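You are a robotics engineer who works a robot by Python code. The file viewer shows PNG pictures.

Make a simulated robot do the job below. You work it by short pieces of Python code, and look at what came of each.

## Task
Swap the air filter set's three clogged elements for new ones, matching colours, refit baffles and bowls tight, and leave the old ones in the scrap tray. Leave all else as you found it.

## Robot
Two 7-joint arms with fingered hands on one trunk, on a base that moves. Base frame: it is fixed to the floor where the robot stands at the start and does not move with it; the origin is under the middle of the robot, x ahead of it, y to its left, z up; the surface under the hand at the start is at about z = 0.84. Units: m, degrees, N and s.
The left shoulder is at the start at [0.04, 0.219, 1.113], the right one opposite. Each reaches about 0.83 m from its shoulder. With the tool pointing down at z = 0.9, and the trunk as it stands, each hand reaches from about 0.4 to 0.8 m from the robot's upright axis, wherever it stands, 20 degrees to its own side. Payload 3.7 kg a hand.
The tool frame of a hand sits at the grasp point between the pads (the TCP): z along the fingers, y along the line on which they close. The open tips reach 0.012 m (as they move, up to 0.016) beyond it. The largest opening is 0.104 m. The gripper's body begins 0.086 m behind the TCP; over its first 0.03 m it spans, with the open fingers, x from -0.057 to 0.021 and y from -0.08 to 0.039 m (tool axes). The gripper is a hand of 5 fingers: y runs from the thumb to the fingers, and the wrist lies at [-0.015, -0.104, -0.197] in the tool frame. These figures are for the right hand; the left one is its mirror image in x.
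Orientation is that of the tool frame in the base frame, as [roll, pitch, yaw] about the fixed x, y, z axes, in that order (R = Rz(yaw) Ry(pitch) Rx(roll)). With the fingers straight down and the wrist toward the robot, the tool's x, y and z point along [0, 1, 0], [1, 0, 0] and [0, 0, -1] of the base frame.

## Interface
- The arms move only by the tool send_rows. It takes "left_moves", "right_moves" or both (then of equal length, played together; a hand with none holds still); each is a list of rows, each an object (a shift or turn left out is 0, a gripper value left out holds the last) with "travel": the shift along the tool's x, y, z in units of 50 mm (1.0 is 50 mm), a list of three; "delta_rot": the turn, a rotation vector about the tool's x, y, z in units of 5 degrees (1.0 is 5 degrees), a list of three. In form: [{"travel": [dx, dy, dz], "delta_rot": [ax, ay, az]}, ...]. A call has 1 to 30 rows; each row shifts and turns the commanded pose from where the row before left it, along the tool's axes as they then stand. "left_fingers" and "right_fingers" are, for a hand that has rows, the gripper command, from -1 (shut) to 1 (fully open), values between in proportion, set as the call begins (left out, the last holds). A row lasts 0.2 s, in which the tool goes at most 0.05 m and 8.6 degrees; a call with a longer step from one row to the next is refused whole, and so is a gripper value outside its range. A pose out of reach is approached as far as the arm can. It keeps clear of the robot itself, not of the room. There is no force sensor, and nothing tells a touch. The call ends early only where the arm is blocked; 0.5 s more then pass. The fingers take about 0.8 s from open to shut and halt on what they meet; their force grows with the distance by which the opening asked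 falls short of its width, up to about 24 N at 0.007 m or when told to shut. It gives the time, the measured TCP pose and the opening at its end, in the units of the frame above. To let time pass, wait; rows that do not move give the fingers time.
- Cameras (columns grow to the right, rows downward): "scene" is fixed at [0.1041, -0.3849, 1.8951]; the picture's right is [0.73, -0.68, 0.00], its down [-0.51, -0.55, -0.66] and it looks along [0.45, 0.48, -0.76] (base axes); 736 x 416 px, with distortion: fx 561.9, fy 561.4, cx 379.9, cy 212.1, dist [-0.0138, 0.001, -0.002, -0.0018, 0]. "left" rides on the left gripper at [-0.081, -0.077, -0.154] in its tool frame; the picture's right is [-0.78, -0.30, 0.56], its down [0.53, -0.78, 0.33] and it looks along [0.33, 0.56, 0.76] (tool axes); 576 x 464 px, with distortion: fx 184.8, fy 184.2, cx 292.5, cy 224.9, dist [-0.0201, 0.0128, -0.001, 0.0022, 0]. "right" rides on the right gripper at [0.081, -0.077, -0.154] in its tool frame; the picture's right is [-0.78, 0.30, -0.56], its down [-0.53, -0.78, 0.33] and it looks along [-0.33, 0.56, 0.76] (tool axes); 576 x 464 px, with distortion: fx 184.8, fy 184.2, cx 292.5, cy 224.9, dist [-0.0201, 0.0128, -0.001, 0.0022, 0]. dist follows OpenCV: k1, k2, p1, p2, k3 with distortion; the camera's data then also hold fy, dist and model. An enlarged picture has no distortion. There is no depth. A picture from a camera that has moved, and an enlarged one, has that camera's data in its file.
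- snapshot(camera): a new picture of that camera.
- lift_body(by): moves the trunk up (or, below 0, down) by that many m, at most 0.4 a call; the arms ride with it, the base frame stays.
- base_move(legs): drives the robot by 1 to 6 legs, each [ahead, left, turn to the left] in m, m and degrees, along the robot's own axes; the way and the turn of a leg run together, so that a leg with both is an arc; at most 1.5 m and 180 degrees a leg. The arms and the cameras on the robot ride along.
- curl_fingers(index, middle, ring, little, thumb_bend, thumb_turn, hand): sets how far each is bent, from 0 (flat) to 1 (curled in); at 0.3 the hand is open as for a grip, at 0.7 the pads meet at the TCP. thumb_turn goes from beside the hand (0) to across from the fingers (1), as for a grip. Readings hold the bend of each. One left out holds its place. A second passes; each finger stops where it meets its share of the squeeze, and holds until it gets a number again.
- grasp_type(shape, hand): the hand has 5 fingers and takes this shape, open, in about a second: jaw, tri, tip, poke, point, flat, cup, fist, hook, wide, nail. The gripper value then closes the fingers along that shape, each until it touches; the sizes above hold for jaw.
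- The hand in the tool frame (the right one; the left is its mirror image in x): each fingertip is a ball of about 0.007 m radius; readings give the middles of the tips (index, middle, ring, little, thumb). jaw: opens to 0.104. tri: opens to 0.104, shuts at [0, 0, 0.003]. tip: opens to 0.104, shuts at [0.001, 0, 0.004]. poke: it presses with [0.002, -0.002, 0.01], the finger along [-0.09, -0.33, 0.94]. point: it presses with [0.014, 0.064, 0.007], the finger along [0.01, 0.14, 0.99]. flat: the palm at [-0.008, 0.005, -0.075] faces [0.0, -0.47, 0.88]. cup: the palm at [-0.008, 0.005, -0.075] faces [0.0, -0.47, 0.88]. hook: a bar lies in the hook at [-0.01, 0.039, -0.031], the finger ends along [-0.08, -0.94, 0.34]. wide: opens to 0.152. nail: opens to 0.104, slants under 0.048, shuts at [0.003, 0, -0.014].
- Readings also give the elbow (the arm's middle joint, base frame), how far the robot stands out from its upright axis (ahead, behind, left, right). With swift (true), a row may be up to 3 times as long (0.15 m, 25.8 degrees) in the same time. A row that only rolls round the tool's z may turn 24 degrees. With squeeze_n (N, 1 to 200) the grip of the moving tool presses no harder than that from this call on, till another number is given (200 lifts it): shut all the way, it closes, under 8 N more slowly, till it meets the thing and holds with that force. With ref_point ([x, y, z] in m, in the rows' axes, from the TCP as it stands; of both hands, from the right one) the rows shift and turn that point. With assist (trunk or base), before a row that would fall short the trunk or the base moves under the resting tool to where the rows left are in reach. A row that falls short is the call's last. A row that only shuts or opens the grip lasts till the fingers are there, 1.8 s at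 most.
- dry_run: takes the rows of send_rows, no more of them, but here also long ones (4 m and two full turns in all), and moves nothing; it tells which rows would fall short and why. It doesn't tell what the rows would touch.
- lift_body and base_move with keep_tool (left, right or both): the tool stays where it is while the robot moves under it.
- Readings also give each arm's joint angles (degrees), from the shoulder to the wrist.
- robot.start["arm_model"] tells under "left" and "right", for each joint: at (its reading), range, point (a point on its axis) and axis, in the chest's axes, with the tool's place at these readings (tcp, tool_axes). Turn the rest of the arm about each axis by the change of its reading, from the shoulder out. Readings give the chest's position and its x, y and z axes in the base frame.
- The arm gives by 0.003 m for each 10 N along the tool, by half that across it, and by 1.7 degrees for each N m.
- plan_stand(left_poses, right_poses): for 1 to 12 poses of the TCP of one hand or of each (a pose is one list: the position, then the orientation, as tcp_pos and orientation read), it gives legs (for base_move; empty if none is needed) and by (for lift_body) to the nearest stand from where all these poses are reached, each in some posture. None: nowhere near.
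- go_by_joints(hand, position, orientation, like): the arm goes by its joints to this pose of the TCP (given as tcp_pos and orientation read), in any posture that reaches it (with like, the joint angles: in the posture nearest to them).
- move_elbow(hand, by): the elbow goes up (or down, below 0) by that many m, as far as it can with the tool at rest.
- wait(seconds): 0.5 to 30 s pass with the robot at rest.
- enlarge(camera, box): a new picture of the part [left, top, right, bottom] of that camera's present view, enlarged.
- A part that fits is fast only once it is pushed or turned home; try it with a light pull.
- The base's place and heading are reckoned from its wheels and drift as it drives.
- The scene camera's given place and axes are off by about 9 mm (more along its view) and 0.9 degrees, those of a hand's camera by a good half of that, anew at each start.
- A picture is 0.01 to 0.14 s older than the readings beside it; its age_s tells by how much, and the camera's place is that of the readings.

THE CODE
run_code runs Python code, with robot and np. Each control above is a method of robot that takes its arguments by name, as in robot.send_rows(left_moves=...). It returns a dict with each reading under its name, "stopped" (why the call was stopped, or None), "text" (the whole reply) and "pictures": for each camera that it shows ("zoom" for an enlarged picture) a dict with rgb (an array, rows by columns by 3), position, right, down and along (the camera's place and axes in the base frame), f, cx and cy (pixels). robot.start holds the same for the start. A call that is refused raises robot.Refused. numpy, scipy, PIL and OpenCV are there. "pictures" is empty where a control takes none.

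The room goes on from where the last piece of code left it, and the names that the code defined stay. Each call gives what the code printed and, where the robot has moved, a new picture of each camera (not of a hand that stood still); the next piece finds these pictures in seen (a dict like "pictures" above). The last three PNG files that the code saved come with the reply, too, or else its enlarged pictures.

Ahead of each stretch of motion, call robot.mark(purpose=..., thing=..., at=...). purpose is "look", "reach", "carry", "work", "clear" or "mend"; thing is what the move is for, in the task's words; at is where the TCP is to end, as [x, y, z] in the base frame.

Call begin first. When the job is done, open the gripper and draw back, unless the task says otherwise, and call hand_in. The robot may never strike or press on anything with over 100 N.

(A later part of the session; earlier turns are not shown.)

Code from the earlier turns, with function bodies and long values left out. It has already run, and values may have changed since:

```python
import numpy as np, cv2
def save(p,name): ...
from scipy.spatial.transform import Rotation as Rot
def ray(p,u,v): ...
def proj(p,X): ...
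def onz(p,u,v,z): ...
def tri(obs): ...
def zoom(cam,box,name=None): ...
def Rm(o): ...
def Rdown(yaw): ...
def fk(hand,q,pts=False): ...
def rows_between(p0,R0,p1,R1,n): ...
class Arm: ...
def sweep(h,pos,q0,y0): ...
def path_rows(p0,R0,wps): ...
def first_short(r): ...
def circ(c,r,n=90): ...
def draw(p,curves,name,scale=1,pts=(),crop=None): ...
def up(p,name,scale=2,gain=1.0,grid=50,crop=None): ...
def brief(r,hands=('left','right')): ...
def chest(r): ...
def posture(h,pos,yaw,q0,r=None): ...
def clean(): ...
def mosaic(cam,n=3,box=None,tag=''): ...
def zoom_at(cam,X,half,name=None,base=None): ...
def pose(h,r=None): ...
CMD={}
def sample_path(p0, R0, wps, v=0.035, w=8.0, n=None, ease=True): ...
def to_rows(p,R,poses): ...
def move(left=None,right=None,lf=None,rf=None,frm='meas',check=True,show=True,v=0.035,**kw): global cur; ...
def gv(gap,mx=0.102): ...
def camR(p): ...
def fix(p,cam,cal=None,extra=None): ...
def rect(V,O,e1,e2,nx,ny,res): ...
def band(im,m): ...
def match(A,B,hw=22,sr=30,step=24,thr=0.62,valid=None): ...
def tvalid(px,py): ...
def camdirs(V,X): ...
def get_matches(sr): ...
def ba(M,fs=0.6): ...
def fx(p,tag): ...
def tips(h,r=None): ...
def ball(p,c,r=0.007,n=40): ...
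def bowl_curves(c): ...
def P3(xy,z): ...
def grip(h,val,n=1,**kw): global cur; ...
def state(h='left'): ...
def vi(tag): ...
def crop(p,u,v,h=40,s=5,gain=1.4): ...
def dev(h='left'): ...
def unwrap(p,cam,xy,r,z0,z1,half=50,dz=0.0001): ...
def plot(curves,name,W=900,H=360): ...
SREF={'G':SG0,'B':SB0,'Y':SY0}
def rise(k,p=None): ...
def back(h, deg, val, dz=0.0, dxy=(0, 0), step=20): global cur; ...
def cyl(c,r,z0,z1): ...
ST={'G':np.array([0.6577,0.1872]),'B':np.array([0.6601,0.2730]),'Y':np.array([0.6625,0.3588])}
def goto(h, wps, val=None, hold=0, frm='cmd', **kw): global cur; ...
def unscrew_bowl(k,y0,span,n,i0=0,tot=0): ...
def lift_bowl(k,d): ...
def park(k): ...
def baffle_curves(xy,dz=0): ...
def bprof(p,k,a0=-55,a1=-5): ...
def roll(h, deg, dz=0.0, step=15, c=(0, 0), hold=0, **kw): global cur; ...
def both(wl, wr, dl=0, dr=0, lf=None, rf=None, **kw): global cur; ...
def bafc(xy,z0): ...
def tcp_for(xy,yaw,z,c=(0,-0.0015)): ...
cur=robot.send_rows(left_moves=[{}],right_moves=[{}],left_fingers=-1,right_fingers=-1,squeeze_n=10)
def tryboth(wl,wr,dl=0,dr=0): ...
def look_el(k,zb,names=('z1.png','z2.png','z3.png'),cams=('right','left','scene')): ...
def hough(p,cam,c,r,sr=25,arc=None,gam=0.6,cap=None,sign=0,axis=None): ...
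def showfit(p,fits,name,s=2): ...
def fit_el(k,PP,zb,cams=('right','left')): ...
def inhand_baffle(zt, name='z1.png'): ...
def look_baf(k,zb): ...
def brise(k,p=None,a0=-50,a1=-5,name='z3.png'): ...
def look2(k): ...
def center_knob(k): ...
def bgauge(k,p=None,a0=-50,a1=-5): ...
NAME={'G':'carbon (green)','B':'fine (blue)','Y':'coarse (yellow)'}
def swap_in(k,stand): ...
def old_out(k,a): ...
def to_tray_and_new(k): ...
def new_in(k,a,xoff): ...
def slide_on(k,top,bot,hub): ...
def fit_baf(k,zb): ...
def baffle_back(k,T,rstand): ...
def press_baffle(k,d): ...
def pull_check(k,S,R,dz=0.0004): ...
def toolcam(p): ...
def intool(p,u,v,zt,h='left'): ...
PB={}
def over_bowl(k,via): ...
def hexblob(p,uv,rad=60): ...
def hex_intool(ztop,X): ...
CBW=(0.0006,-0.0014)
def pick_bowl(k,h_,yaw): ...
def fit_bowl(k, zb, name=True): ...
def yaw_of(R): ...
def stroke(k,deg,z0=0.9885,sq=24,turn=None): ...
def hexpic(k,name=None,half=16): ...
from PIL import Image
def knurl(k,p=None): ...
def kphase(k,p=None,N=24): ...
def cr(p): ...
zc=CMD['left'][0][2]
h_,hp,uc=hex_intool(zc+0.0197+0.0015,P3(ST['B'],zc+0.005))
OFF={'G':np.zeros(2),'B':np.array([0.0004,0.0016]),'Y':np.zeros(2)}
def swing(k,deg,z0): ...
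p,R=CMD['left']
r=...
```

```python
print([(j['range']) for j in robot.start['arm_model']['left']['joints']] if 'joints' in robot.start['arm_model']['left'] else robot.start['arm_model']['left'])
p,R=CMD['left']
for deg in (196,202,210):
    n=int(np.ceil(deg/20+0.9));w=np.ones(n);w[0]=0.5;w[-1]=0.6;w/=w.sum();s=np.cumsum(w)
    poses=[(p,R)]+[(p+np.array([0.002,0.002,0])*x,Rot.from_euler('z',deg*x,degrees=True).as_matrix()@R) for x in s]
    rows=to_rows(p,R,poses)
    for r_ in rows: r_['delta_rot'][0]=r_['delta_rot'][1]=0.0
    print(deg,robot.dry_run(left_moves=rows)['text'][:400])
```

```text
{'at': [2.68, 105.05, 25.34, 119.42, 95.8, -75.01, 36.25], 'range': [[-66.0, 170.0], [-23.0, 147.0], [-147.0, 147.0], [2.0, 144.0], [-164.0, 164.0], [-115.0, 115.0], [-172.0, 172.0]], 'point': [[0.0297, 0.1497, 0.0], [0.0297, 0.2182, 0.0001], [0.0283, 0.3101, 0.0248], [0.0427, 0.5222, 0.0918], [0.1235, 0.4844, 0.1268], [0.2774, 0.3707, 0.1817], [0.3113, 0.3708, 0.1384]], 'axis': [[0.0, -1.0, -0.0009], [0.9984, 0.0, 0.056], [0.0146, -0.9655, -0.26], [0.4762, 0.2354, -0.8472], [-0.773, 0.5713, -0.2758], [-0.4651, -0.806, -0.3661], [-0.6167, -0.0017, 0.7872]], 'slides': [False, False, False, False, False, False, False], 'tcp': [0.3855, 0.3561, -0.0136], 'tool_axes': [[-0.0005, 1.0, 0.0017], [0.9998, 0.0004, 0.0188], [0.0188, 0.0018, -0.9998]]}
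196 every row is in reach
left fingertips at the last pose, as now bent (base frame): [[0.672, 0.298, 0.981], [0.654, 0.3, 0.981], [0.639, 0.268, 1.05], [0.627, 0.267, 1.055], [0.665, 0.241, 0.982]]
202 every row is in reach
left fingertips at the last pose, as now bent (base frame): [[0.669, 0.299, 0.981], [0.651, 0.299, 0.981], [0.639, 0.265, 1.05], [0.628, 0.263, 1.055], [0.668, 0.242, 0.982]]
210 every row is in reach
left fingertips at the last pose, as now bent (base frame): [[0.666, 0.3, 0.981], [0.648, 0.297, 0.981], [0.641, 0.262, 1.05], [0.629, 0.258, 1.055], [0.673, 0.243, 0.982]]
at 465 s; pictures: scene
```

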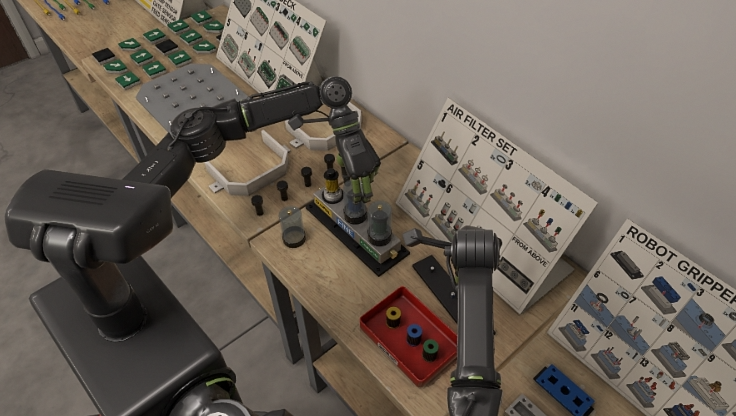

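```python
q=fix(seen['scene'],'scene')
def onz(uv,z):
    o,d=ray(q,*uv);return o+d*(z-o[2])/d[2]
A=onz((396,203),0.843);B=onz((521,313),0.843);e=(B-A)/np.linalg.norm(B-A)
o,d=ray(q,447,97);T=o+d*((A-o)@e)/(d@e)
print(A,B,T)
n=np.cross(e,T-A);n/=np.linalg.norm(n)
for yaw in (171,187):
    R=Rdown(yaw);c=P3(ST['B'],0.986)+R@np.array([-0.081,-0.077,-0.154]);print(yaw,c,abs((c-A)@n))
```

```text
[0.7951 0.2704 0.843 ] [ 0.7682 -0.1472  0.843 ] [0.9406 0.261  1.1069]
171 [0.7281 0.1843 1.14  ] 0.19736324997954688
187 [0.7499 0.2064 1.14  ] 0.17955004818734452
at 465 s; pictures: none, as the robot has not moved
```

```python
def roll_list(h,angs,dz,c):
    global cur
    p,R=CMD[h];cc=np.array([c[0],c[1],0.]);C=p+R@cc;poses=[];tot=sum(angs)
    for a in np.cumsum(angs):
        R1=R@Rot.from_euler('z',a,degrees=True).as_matrix();poses.append((C-R1@cc+np.array([0,0,dz*a/tot]),R1))   # clockwise from above
    rows=to_rows(p,R,poses)
    for r_ in rows: r_['delta_rot'][0]=r_['delta_rot'][1]=0.0
    d=robot.dry_run(**{h+'_moves':rows})
    if 'fall short' in d['text']: print(d['text'][:400]);raise RuntimeError('short')
    cur=robot.send_rows(**{h+'_moves':rows});CMD[h]=poses[-1]
    if cur['stopped']: print('STOPPED',cur['stopped'])
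swing('B',202,0.9864)
grip('left',-1,n=1,squeeze_n=24);state()
roll_list('left',[8]+[17]*8+[14,11,9,7],-0.0009,CBW)
state();print(dev());r=rise('B');print(r[:2]);pa=r[2]
print(kphase('B',pa,26),kphase('B',SREF['B'],26))
Image.fromarray(np.hstack([cr(SREF['B']),cr(pa)])).save('z2.png')
```

```text
470.7 left [0.6635, 0.2744, 0.9851] [-179.8, -0.3, -172.7] gap 0.0401 tips [[-9.6, 28.6, 4.3], [8.4, 28.9, 3.8], [0.2, -30.9, 2.8]] q [110.0, -0.4, -117.3, 51.1, 99.1, -111.5, 138.7]
474.0 left [0.6631, 0.272, 0.9844] [180.0, -0.1, 3.0] gap 0.0379 tips [[-9.2, 26.8, 4.3], [11.1, 26.1, 3.3], [-8.6, -31.1, 2.7]] q [96.9, 30.4, -88.4, 64.7, 122.6, -74.2, -55.0]
(array([ 3.2, -1.2, -1.1]), array([ 0. , -0.1,  1. ]))
(np.float64(0.0), np.float64(0.99))
(-0.68, 4.62) (1.9, 5.24)
at 474 s; pictures: scene, left, z2.png
```

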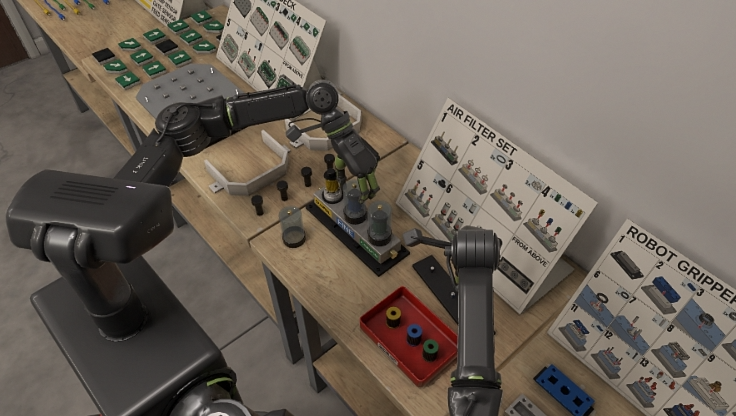

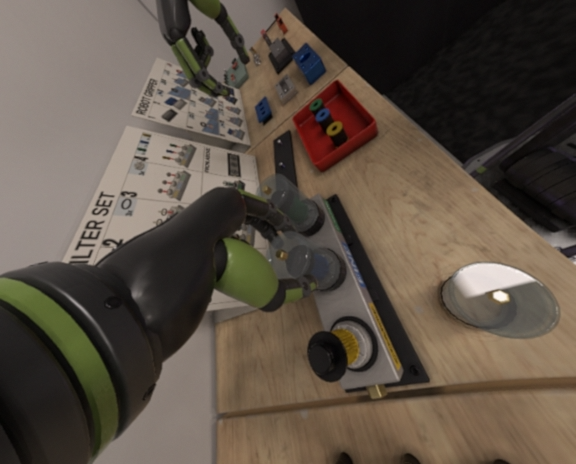

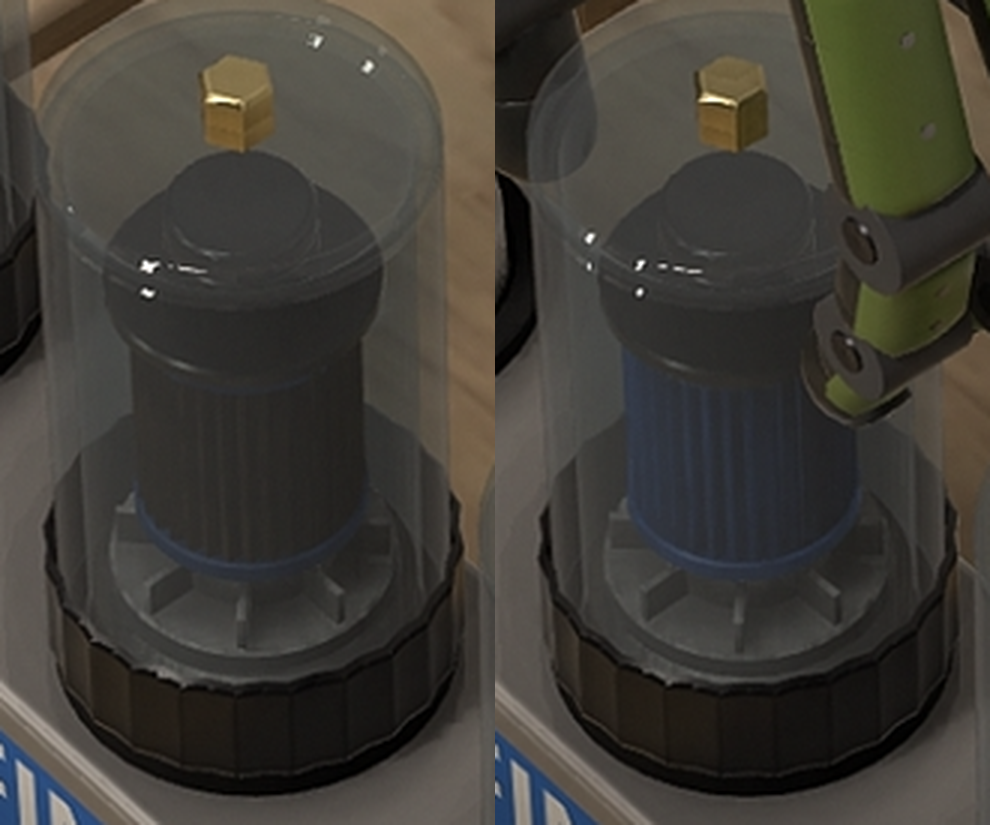

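```python
roll_list('left',[6,6],0,CBW)
state();print(dev());r=rise('B');print(r[:2]);pb=r[2]
print(kphase('B',pa,26),kphase('B',pb,26),kphase('B',SREF['B'],26))
Image.fromarray(np.hstack([cr(SREF['B']),cr(pa),cr(pb)])).save('z2.png')
```

```text
474.9 left [0.6616, 0.2718, 0.985] [179.7, 0.0, -8.3] gap 0.0379 tips [[-9.2, 26.8, 4.3], [9.7, 26.0, 3.9], [-6.8, -30.0, 3.3]] q [95.5, 26.1, -85.8, 56.2, 124.7, -83.3, -67.7]
(array([ 1.9, -1.5, -0.5]), array([-0.3 ,  0.05,  1.7 ]))
(np.float64(0.0), np.float64(0.99))
(-0.68, 4.62) (-1.56, 4.56) (1.9, 5.24)
at 475 s; pictures: scene, left, z2.png
```

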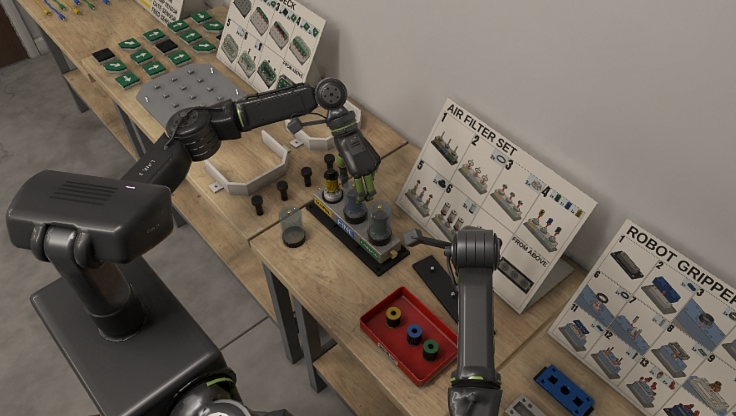

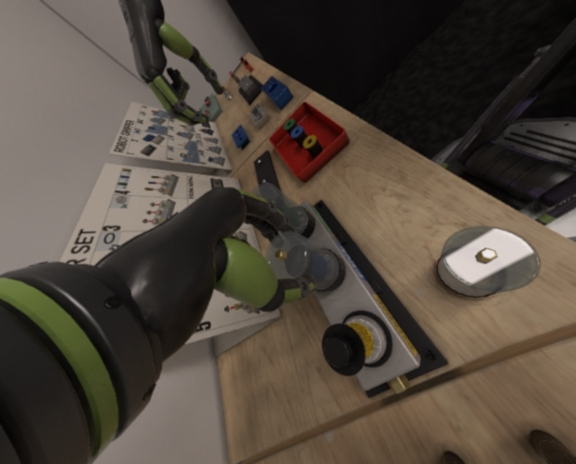

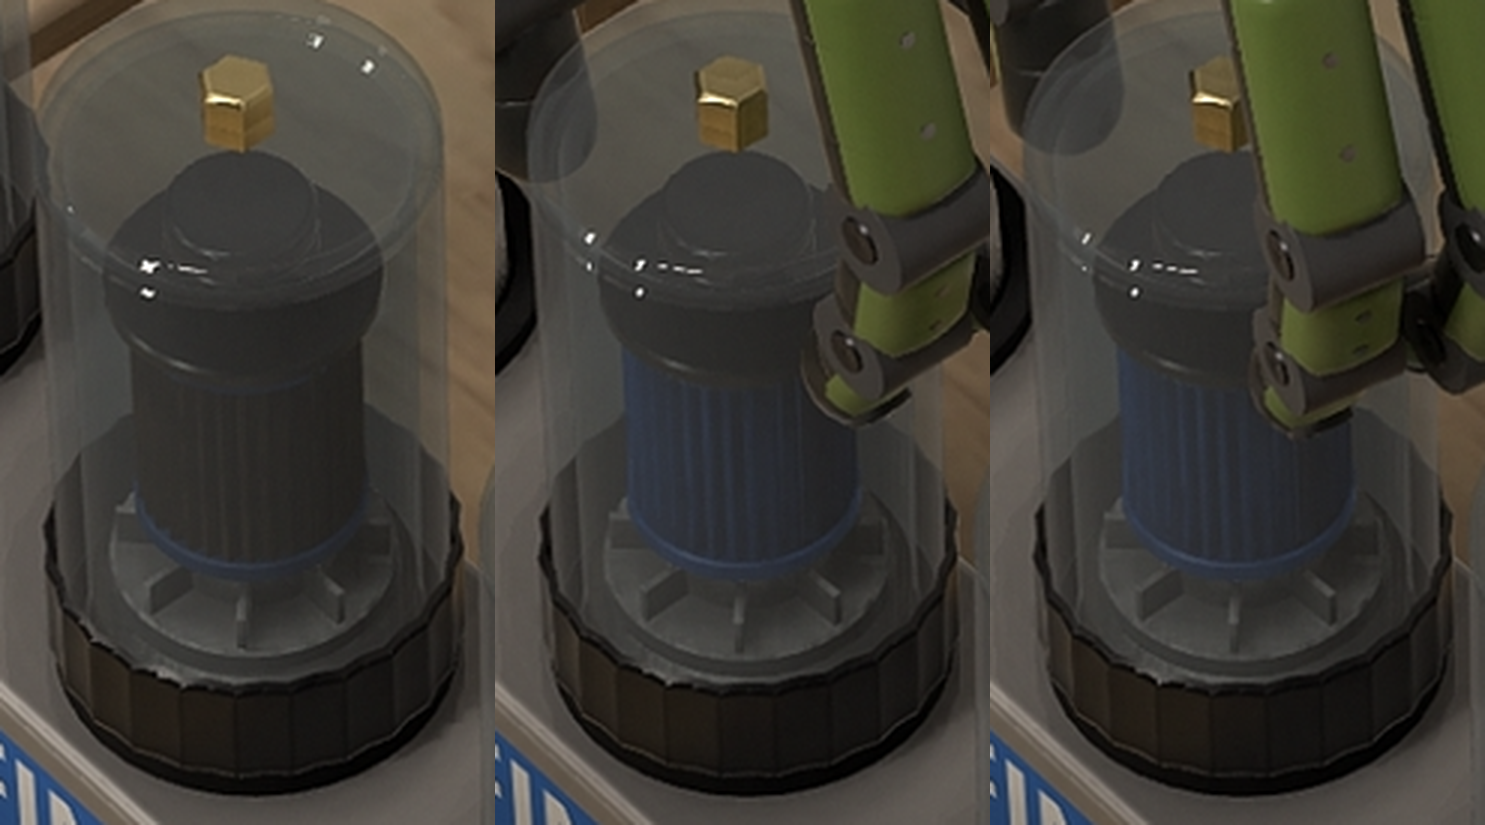

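```python
p,R=CMD['left']
goto('left',[(p+[0,0,0.003],R,0.003)])
r=rise('B');print('pull',r[:2],kphase('B',r[2],26))
assert abs(r[0])<0.3
p,R=CMD['left']
robot.mark(purpose='clear',thing=NAME['B']+" station's bowl",at=[float(p[0]),float(p[1]),1.035])
goto('left',[(P3(p,1.035),Rdown(5),0.025)],val=gv(0.064),hold=2)
r=rise('B');print('released',r[:2],kphase('B',r[2],26))
a,b=over_bowl('Y',[(P3((0.60,0.312),1.045),Rdown(55))])
h_,hp,uc=hex_intool(0.9462,P3(PB['Y'],0.93));print('hex',(np.array(h_)*1000).round(1))
Image.fromarray(hp['rgb']).save('z2.png')
```

```text
475.5 left [0.6618, 0.2719, 0.9852] [180.0, 0.1, -8.4] gap 0.0377 tips [[-9.2, 26.8, 4.3], [9.7, 26.0, 3.9], [-6.8, -30.0, 3.3]] q [95.6, 26.0, -85.8, 56.1, 124.6, -83.5, -67.7]
  dev [ 2.1 -1.4 -3.3] [0.02 0.1  1.6 ]
pull (np.float64(0.0), np.float64(0.99)) (-1.44, 4.94)
477.8 left [0.6628, 0.2701, 1.0332] [179.8, 0.6, 5.1] gap 0.0661 tips [[-8.9, 39.9, 4.0], [8.7, 39.9, 3.6], [-0.5, -40.6, 3.3]] q [102.4, 29.1, -88.3, 62.0, 124.9, -78.0, -51.4]
  dev [ 3.1 -3.2 -1.8] [-0.25  0.58  0.1 ]
released (np.float64(0.0), np.float64(0.99)) (-0.46, 5.13)
481.9 left [0.5362, 0.3492, 0.9571] [-179.9, 0.1, 100.1] gap 0.0672 tips [[-8.9, 41.6, 4.2], [8.7, 40.8, 3.8], [0.0, -40.7, 2.7]] q [121.4, 50.3, -116.2, 129.5, 66.1, -75.4, 92.6]
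  dev [ 1.4 -4.6 -0.9] [-0.12  0.08  0.1 ]
top [ 6.9 -1.4 20.8] foot [  6.9  -0.1 114.5]
hex [ 6.4 -1.1 15.8]
at 482 s; pictures: scene, left, z1.png, z2.png
```

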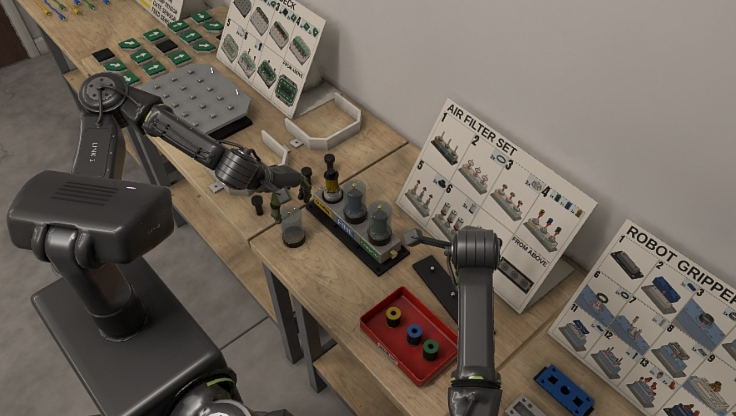

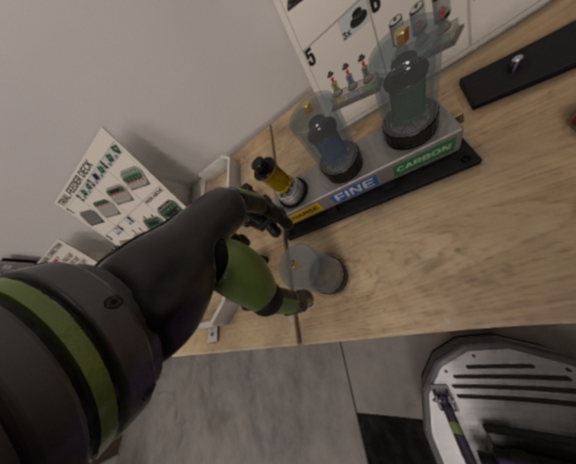

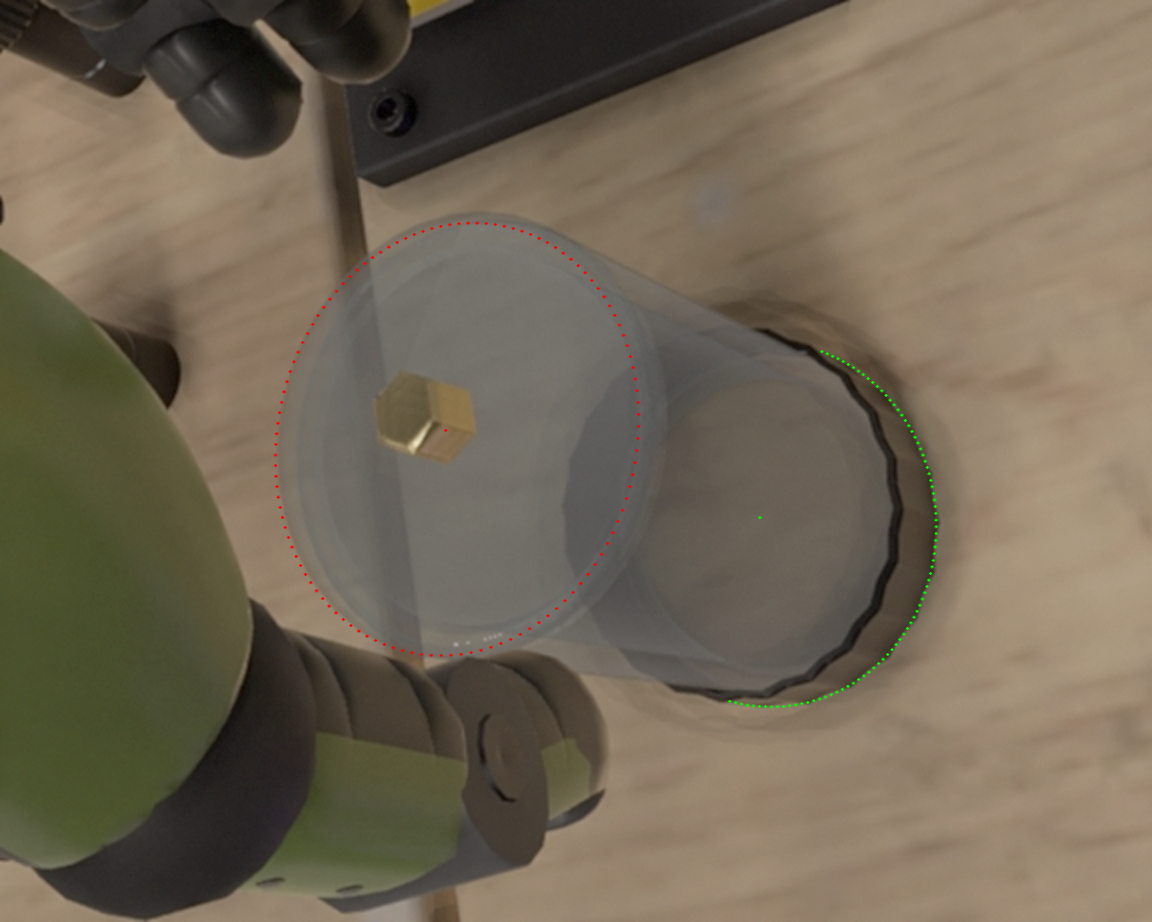

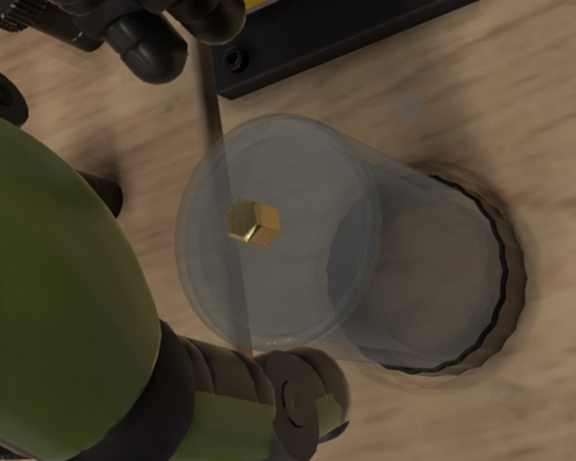

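```python
p,R=CMD['left'];CMD['left']=(p+np.array([0.0018,-0.0043,-0.0008]),R)
h_=np.array([0.0066,-0.001])
pick_bowl('Y',h_,176)
o1,o2=fit_bowl('Y',1.085-0.0820)
zc=CMD['left'][0][2]
h_,hp,uc=hex_intool(zc+0.0197+0.0015,P3(ST['Y'],zc+0.005));print('hex in tool',(np.array(h_)*1000).round(1))
```

```text
483.2 left [0.5367, 0.3574, 0.9267] [-179.9, 0.1, 100.1] gap 0.0632 tips [[-8.6, 38.2, 4.0], [8.7, 38.0, 4.0], [0.2, -39.4, 3.3]] q [117.3, 51.5, -118.1, 130.3, 60.1, -73.9, 94.5]
  dev [0.7 2.  0.2] [-0.12  0.08  0.1 ]
485.3 left [0.5367, 0.3574, 0.9265] [-179.9, 0.1, 100.1] gap 0.0438 tips [[-9.9, 28.1, 3.8], [7.7, 27.5, 4.0], [-0.2, -31.3, 2.9]] q [117.2, 51.5, -118.1, 130.3, 60.1, -73.9, 94.6]
488.6 left [0.6651, 0.3632, 1.0839] [-179.7, -0.3, 176.2] gap 0.0437 tips [[-9.9, 28.1, 3.8], [7.7, 27.5, 4.0], [-0.2, -31.3, 2.9]] q [123.1, 12.9, -119.0, 61.2, 96.4, -110.1, 120.5]
  dev [ 1.9  3.  -1.1] [-0.28  0.32  0.2 ]
ring underside - axis mm [ -0.8   1.9 100. ] [1.4 3.1 1.8]
ring top - axis mm [-0.4  3.3 98.5] [1.7 2.9 1.4]
hex in tool [ -1.   -1.6 -17.2]
at 489 s; pictures: scene, left, z1.png, z2.png, z3.png
```

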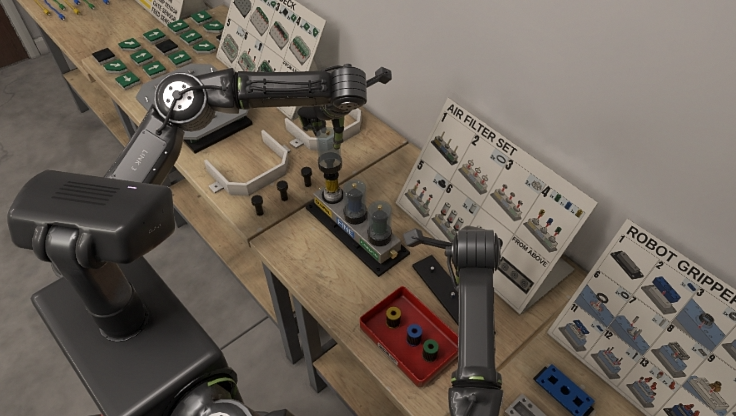

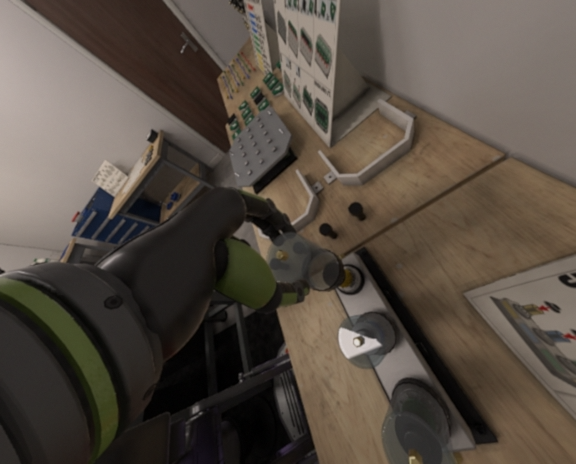

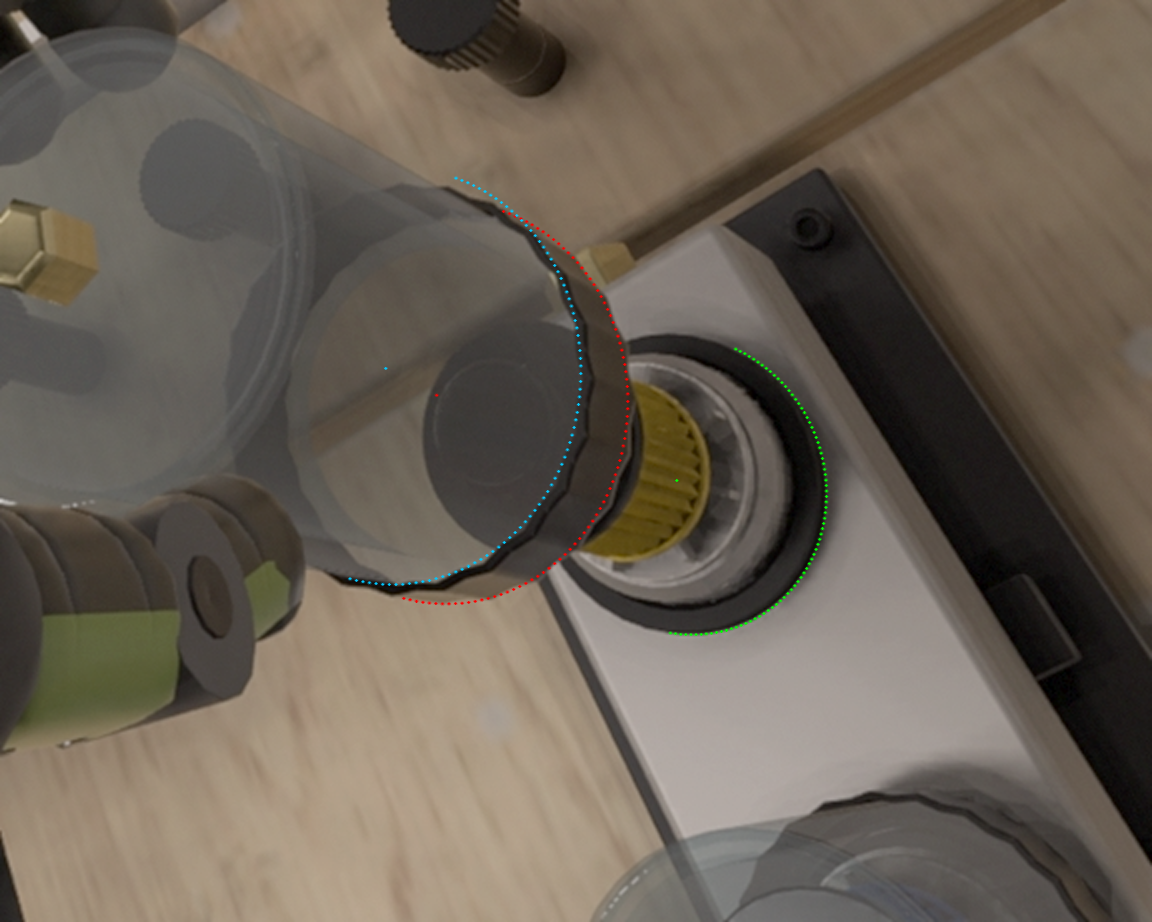

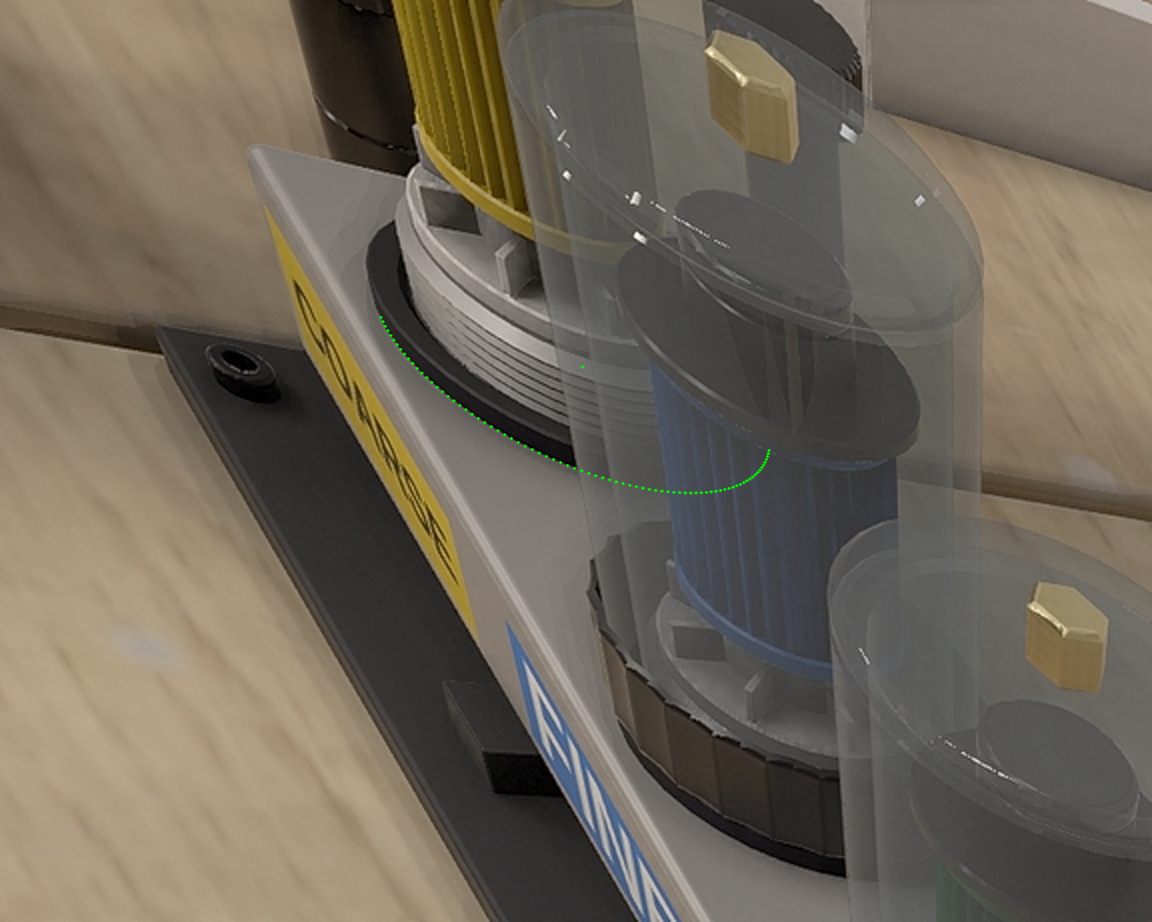

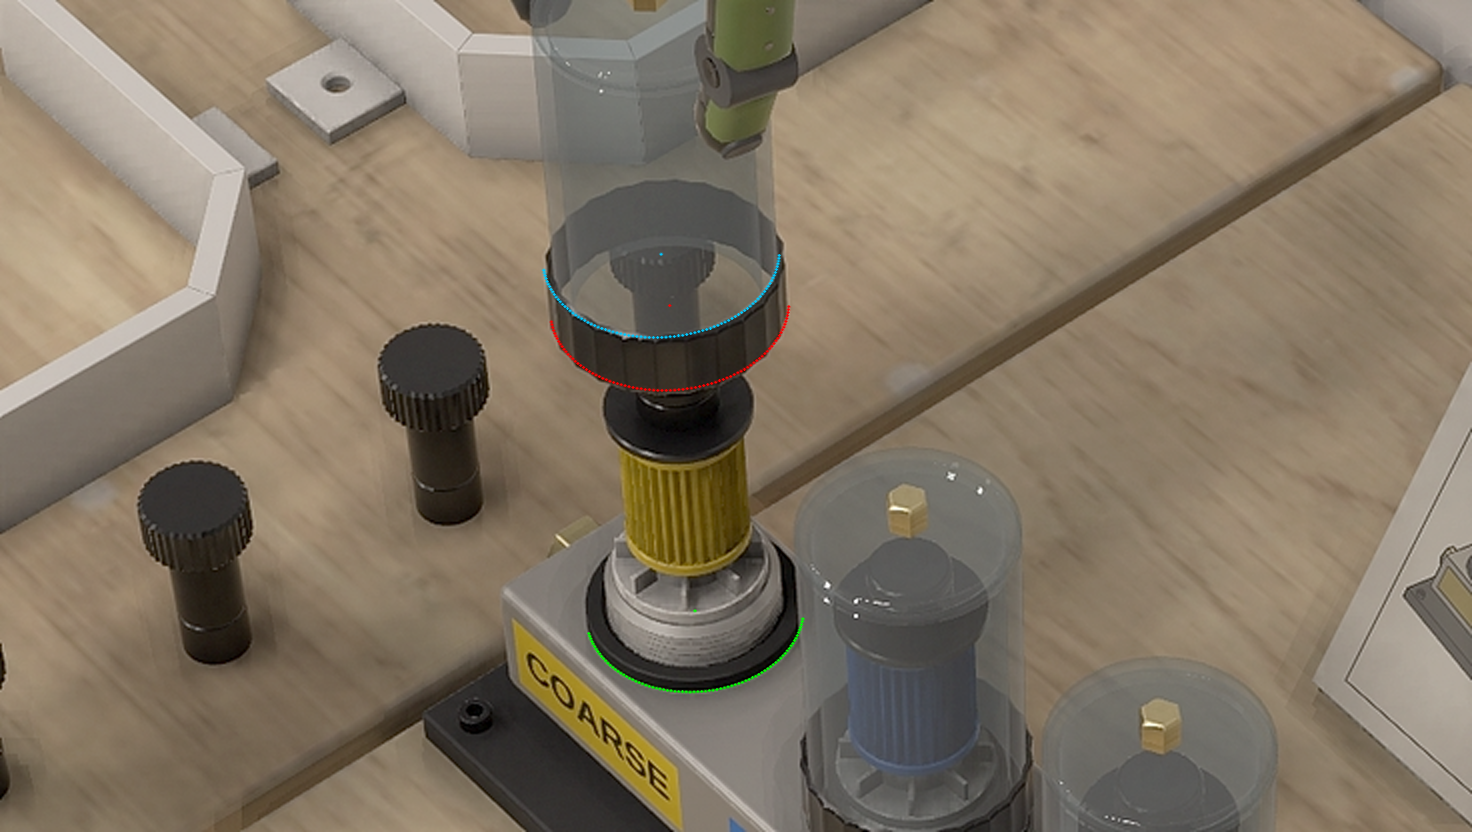

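```python
def fit2(k,zb,cams=(('left',48),('scene',42))):
    PP={c:zoom_at(c,P3(ST[k],(zb+0.91)/2),h) for c,h in cams};obs=[];obs2=[]
    for c in PP:
        sr={'left':18,'right':18,'scene':10}[c]
        fo=hough(PP[c],c,P3(ST[k],0.9012),0.0268,sr//2+2,arc=(-80,80),sign=1,gam=1.0,cap=0.2)
        fr=hough(PP[c],c,P3(ST[k],zb+0.0005),0.0277,sr+(12 if c=='left' else 0),arc=(-85,85),sign=1,gam=0.8,cap=0.05)
        ft=hough(PP[c],c,P3(ST[k],zb+0.018),0.0272,sr+(12 if c=='left' else 0),arc=(-85,85),sign=-1,gam=0.8,cap=0.05)
        showfit(PP[c],[fr,fo,ft],{'left':'z1.png','right':'z2.png','scene':'z3.png'}[c])
        q=dict(fix(PP[c],c));o,d=ray(q,*fo[0]);X=P3(ST[k],0.9012);q['position']=o+(X-o)-d*((X-o)@d)
        obs.append((q,*fr[0]));obs2.append((q,*ft[0]))
        o,d=ray(q,*fr[0]);print(c,'at given z',((o+d*(zb+0.0005-o[2])/d[2])[:2]-ST[k])*1000)
    X,e=tri(obs);print('ring underside - axis mm',((X-P3(ST[k],0.905))*1000).round(1),(np.array(e)*1000).round(1))
    X2,e=tri(obs2);print('ring top - axis mm',((X2-P3(ST[k],0.9225))*1000).round(1),(np.array(e)*1000).round(1))
fit2('Y',1.085-0.0820)
```

```text
left at given z [-3.4509  6.62  ]
scene at given z [1.6773 2.2085]
ring underside - axis mm [ -0.8   2.6 102. ] [2.8 2.8]
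ring top - axis mm [ 1.1  3.2 97.4] [0.1 0.1]
at 489 s; pictures: z1.png, z3.png
```

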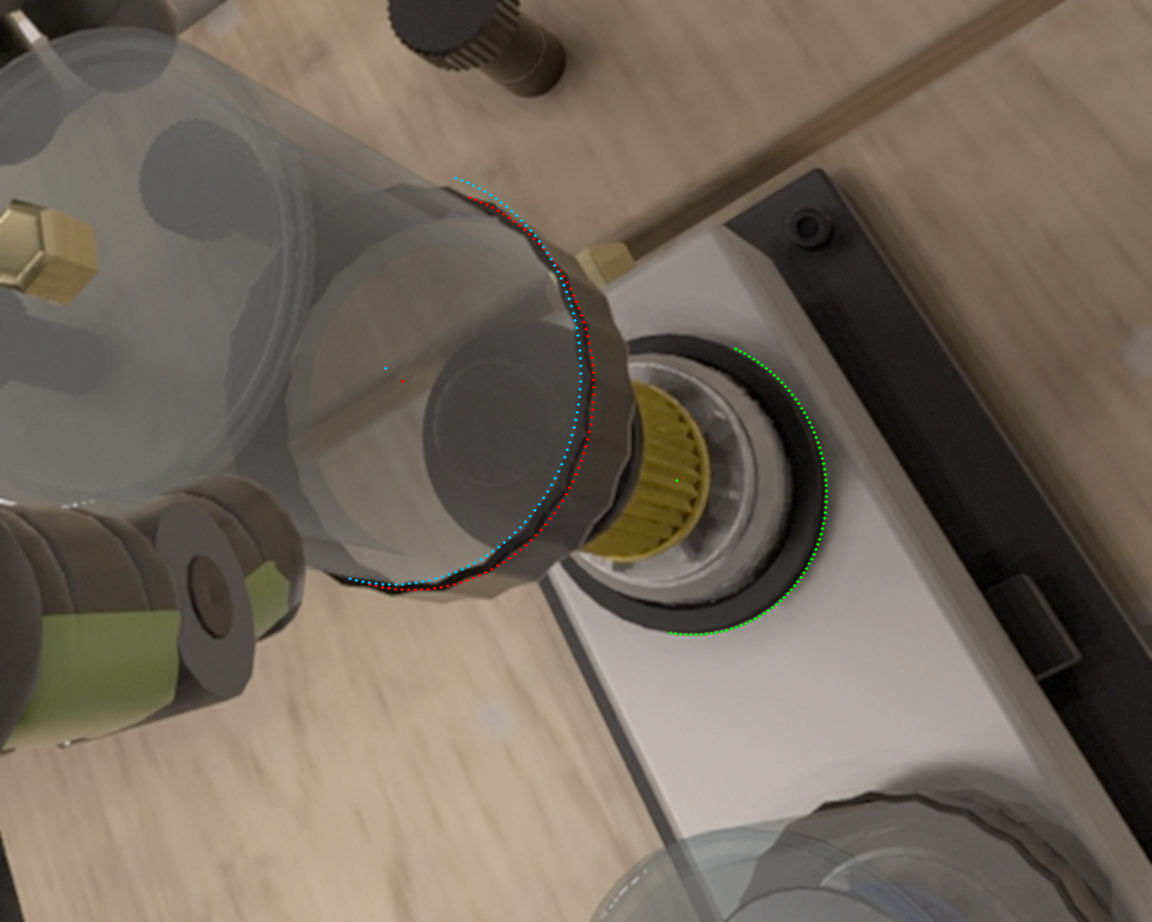

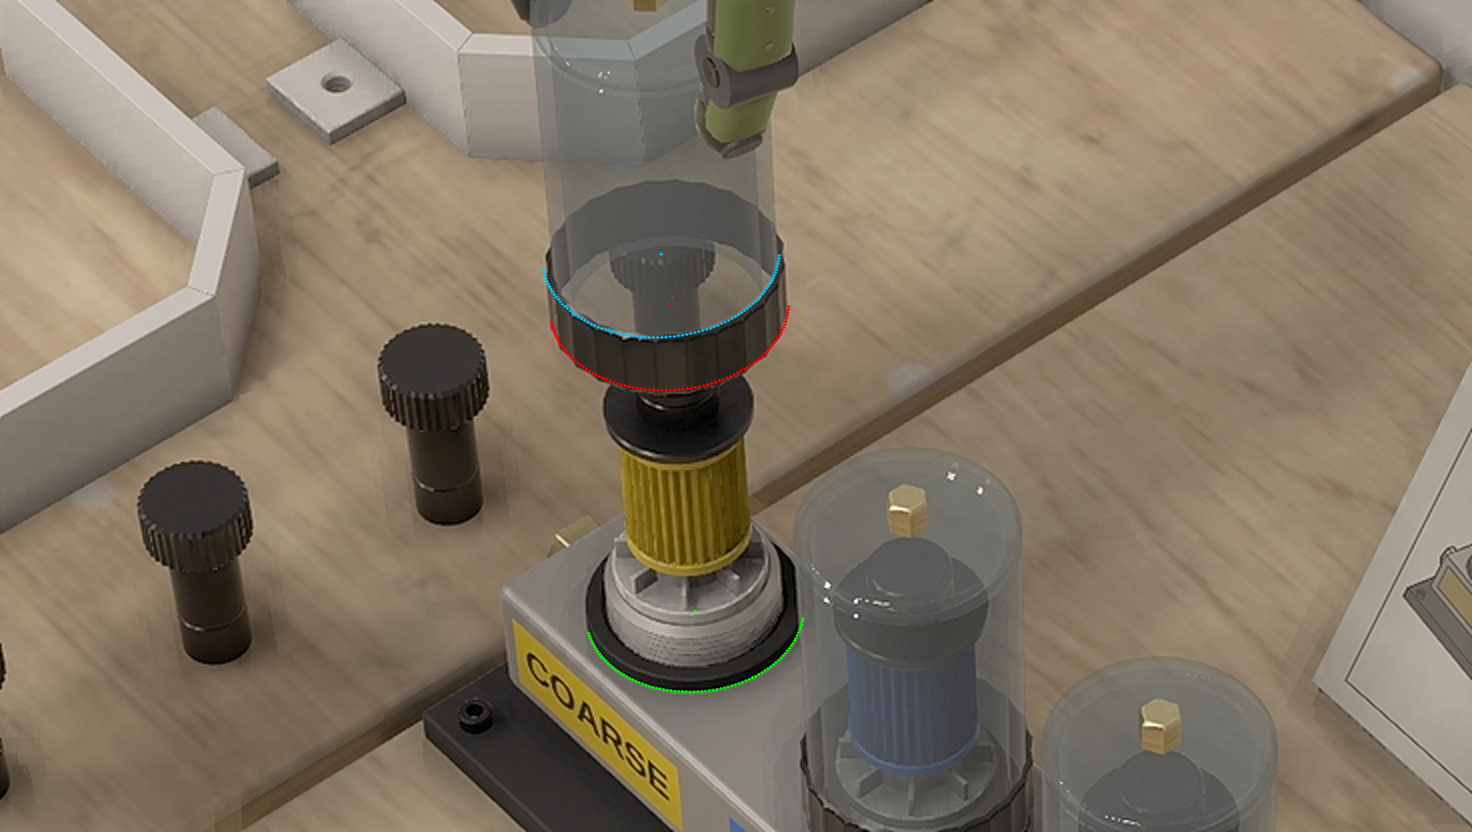

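```python
p,R=CMD['left'];p=p+[-0.0014,-0.0024,0]
goto('left',[(P3(p,1.072),R,0.008),(P3(p,1.02),R,0.02),(P3(p,1.006),R,0.01)])
o1,o2=fit_bowl('Y',1.006-0.0820)
```

```text
490.5 left [0.6632, 0.3605, 1.0045] [-179.7, -0.3, 176.2] gap 0.0436 tips [[-9.9, 28.1, 3.8], [7.7, 27.5, 4.0], [-1.0, -31.0, 3.1]] q [117.2, 15.1, -120.5, 69.4, 94.7, -104.0, 129.4]
  dev [ 1.4  2.7 -1.5] [-0.28  0.32  0.2 ]
ring underside - axis mm [-1.9  0.3 20.2] [3.9 2.5 1.4]
ring top - axis mm [-0.7 -0.4 18.1] [1.  1.4 0.5]
at 490 s; pictures: scene, left, z1.png, z2.png, z3.png
```

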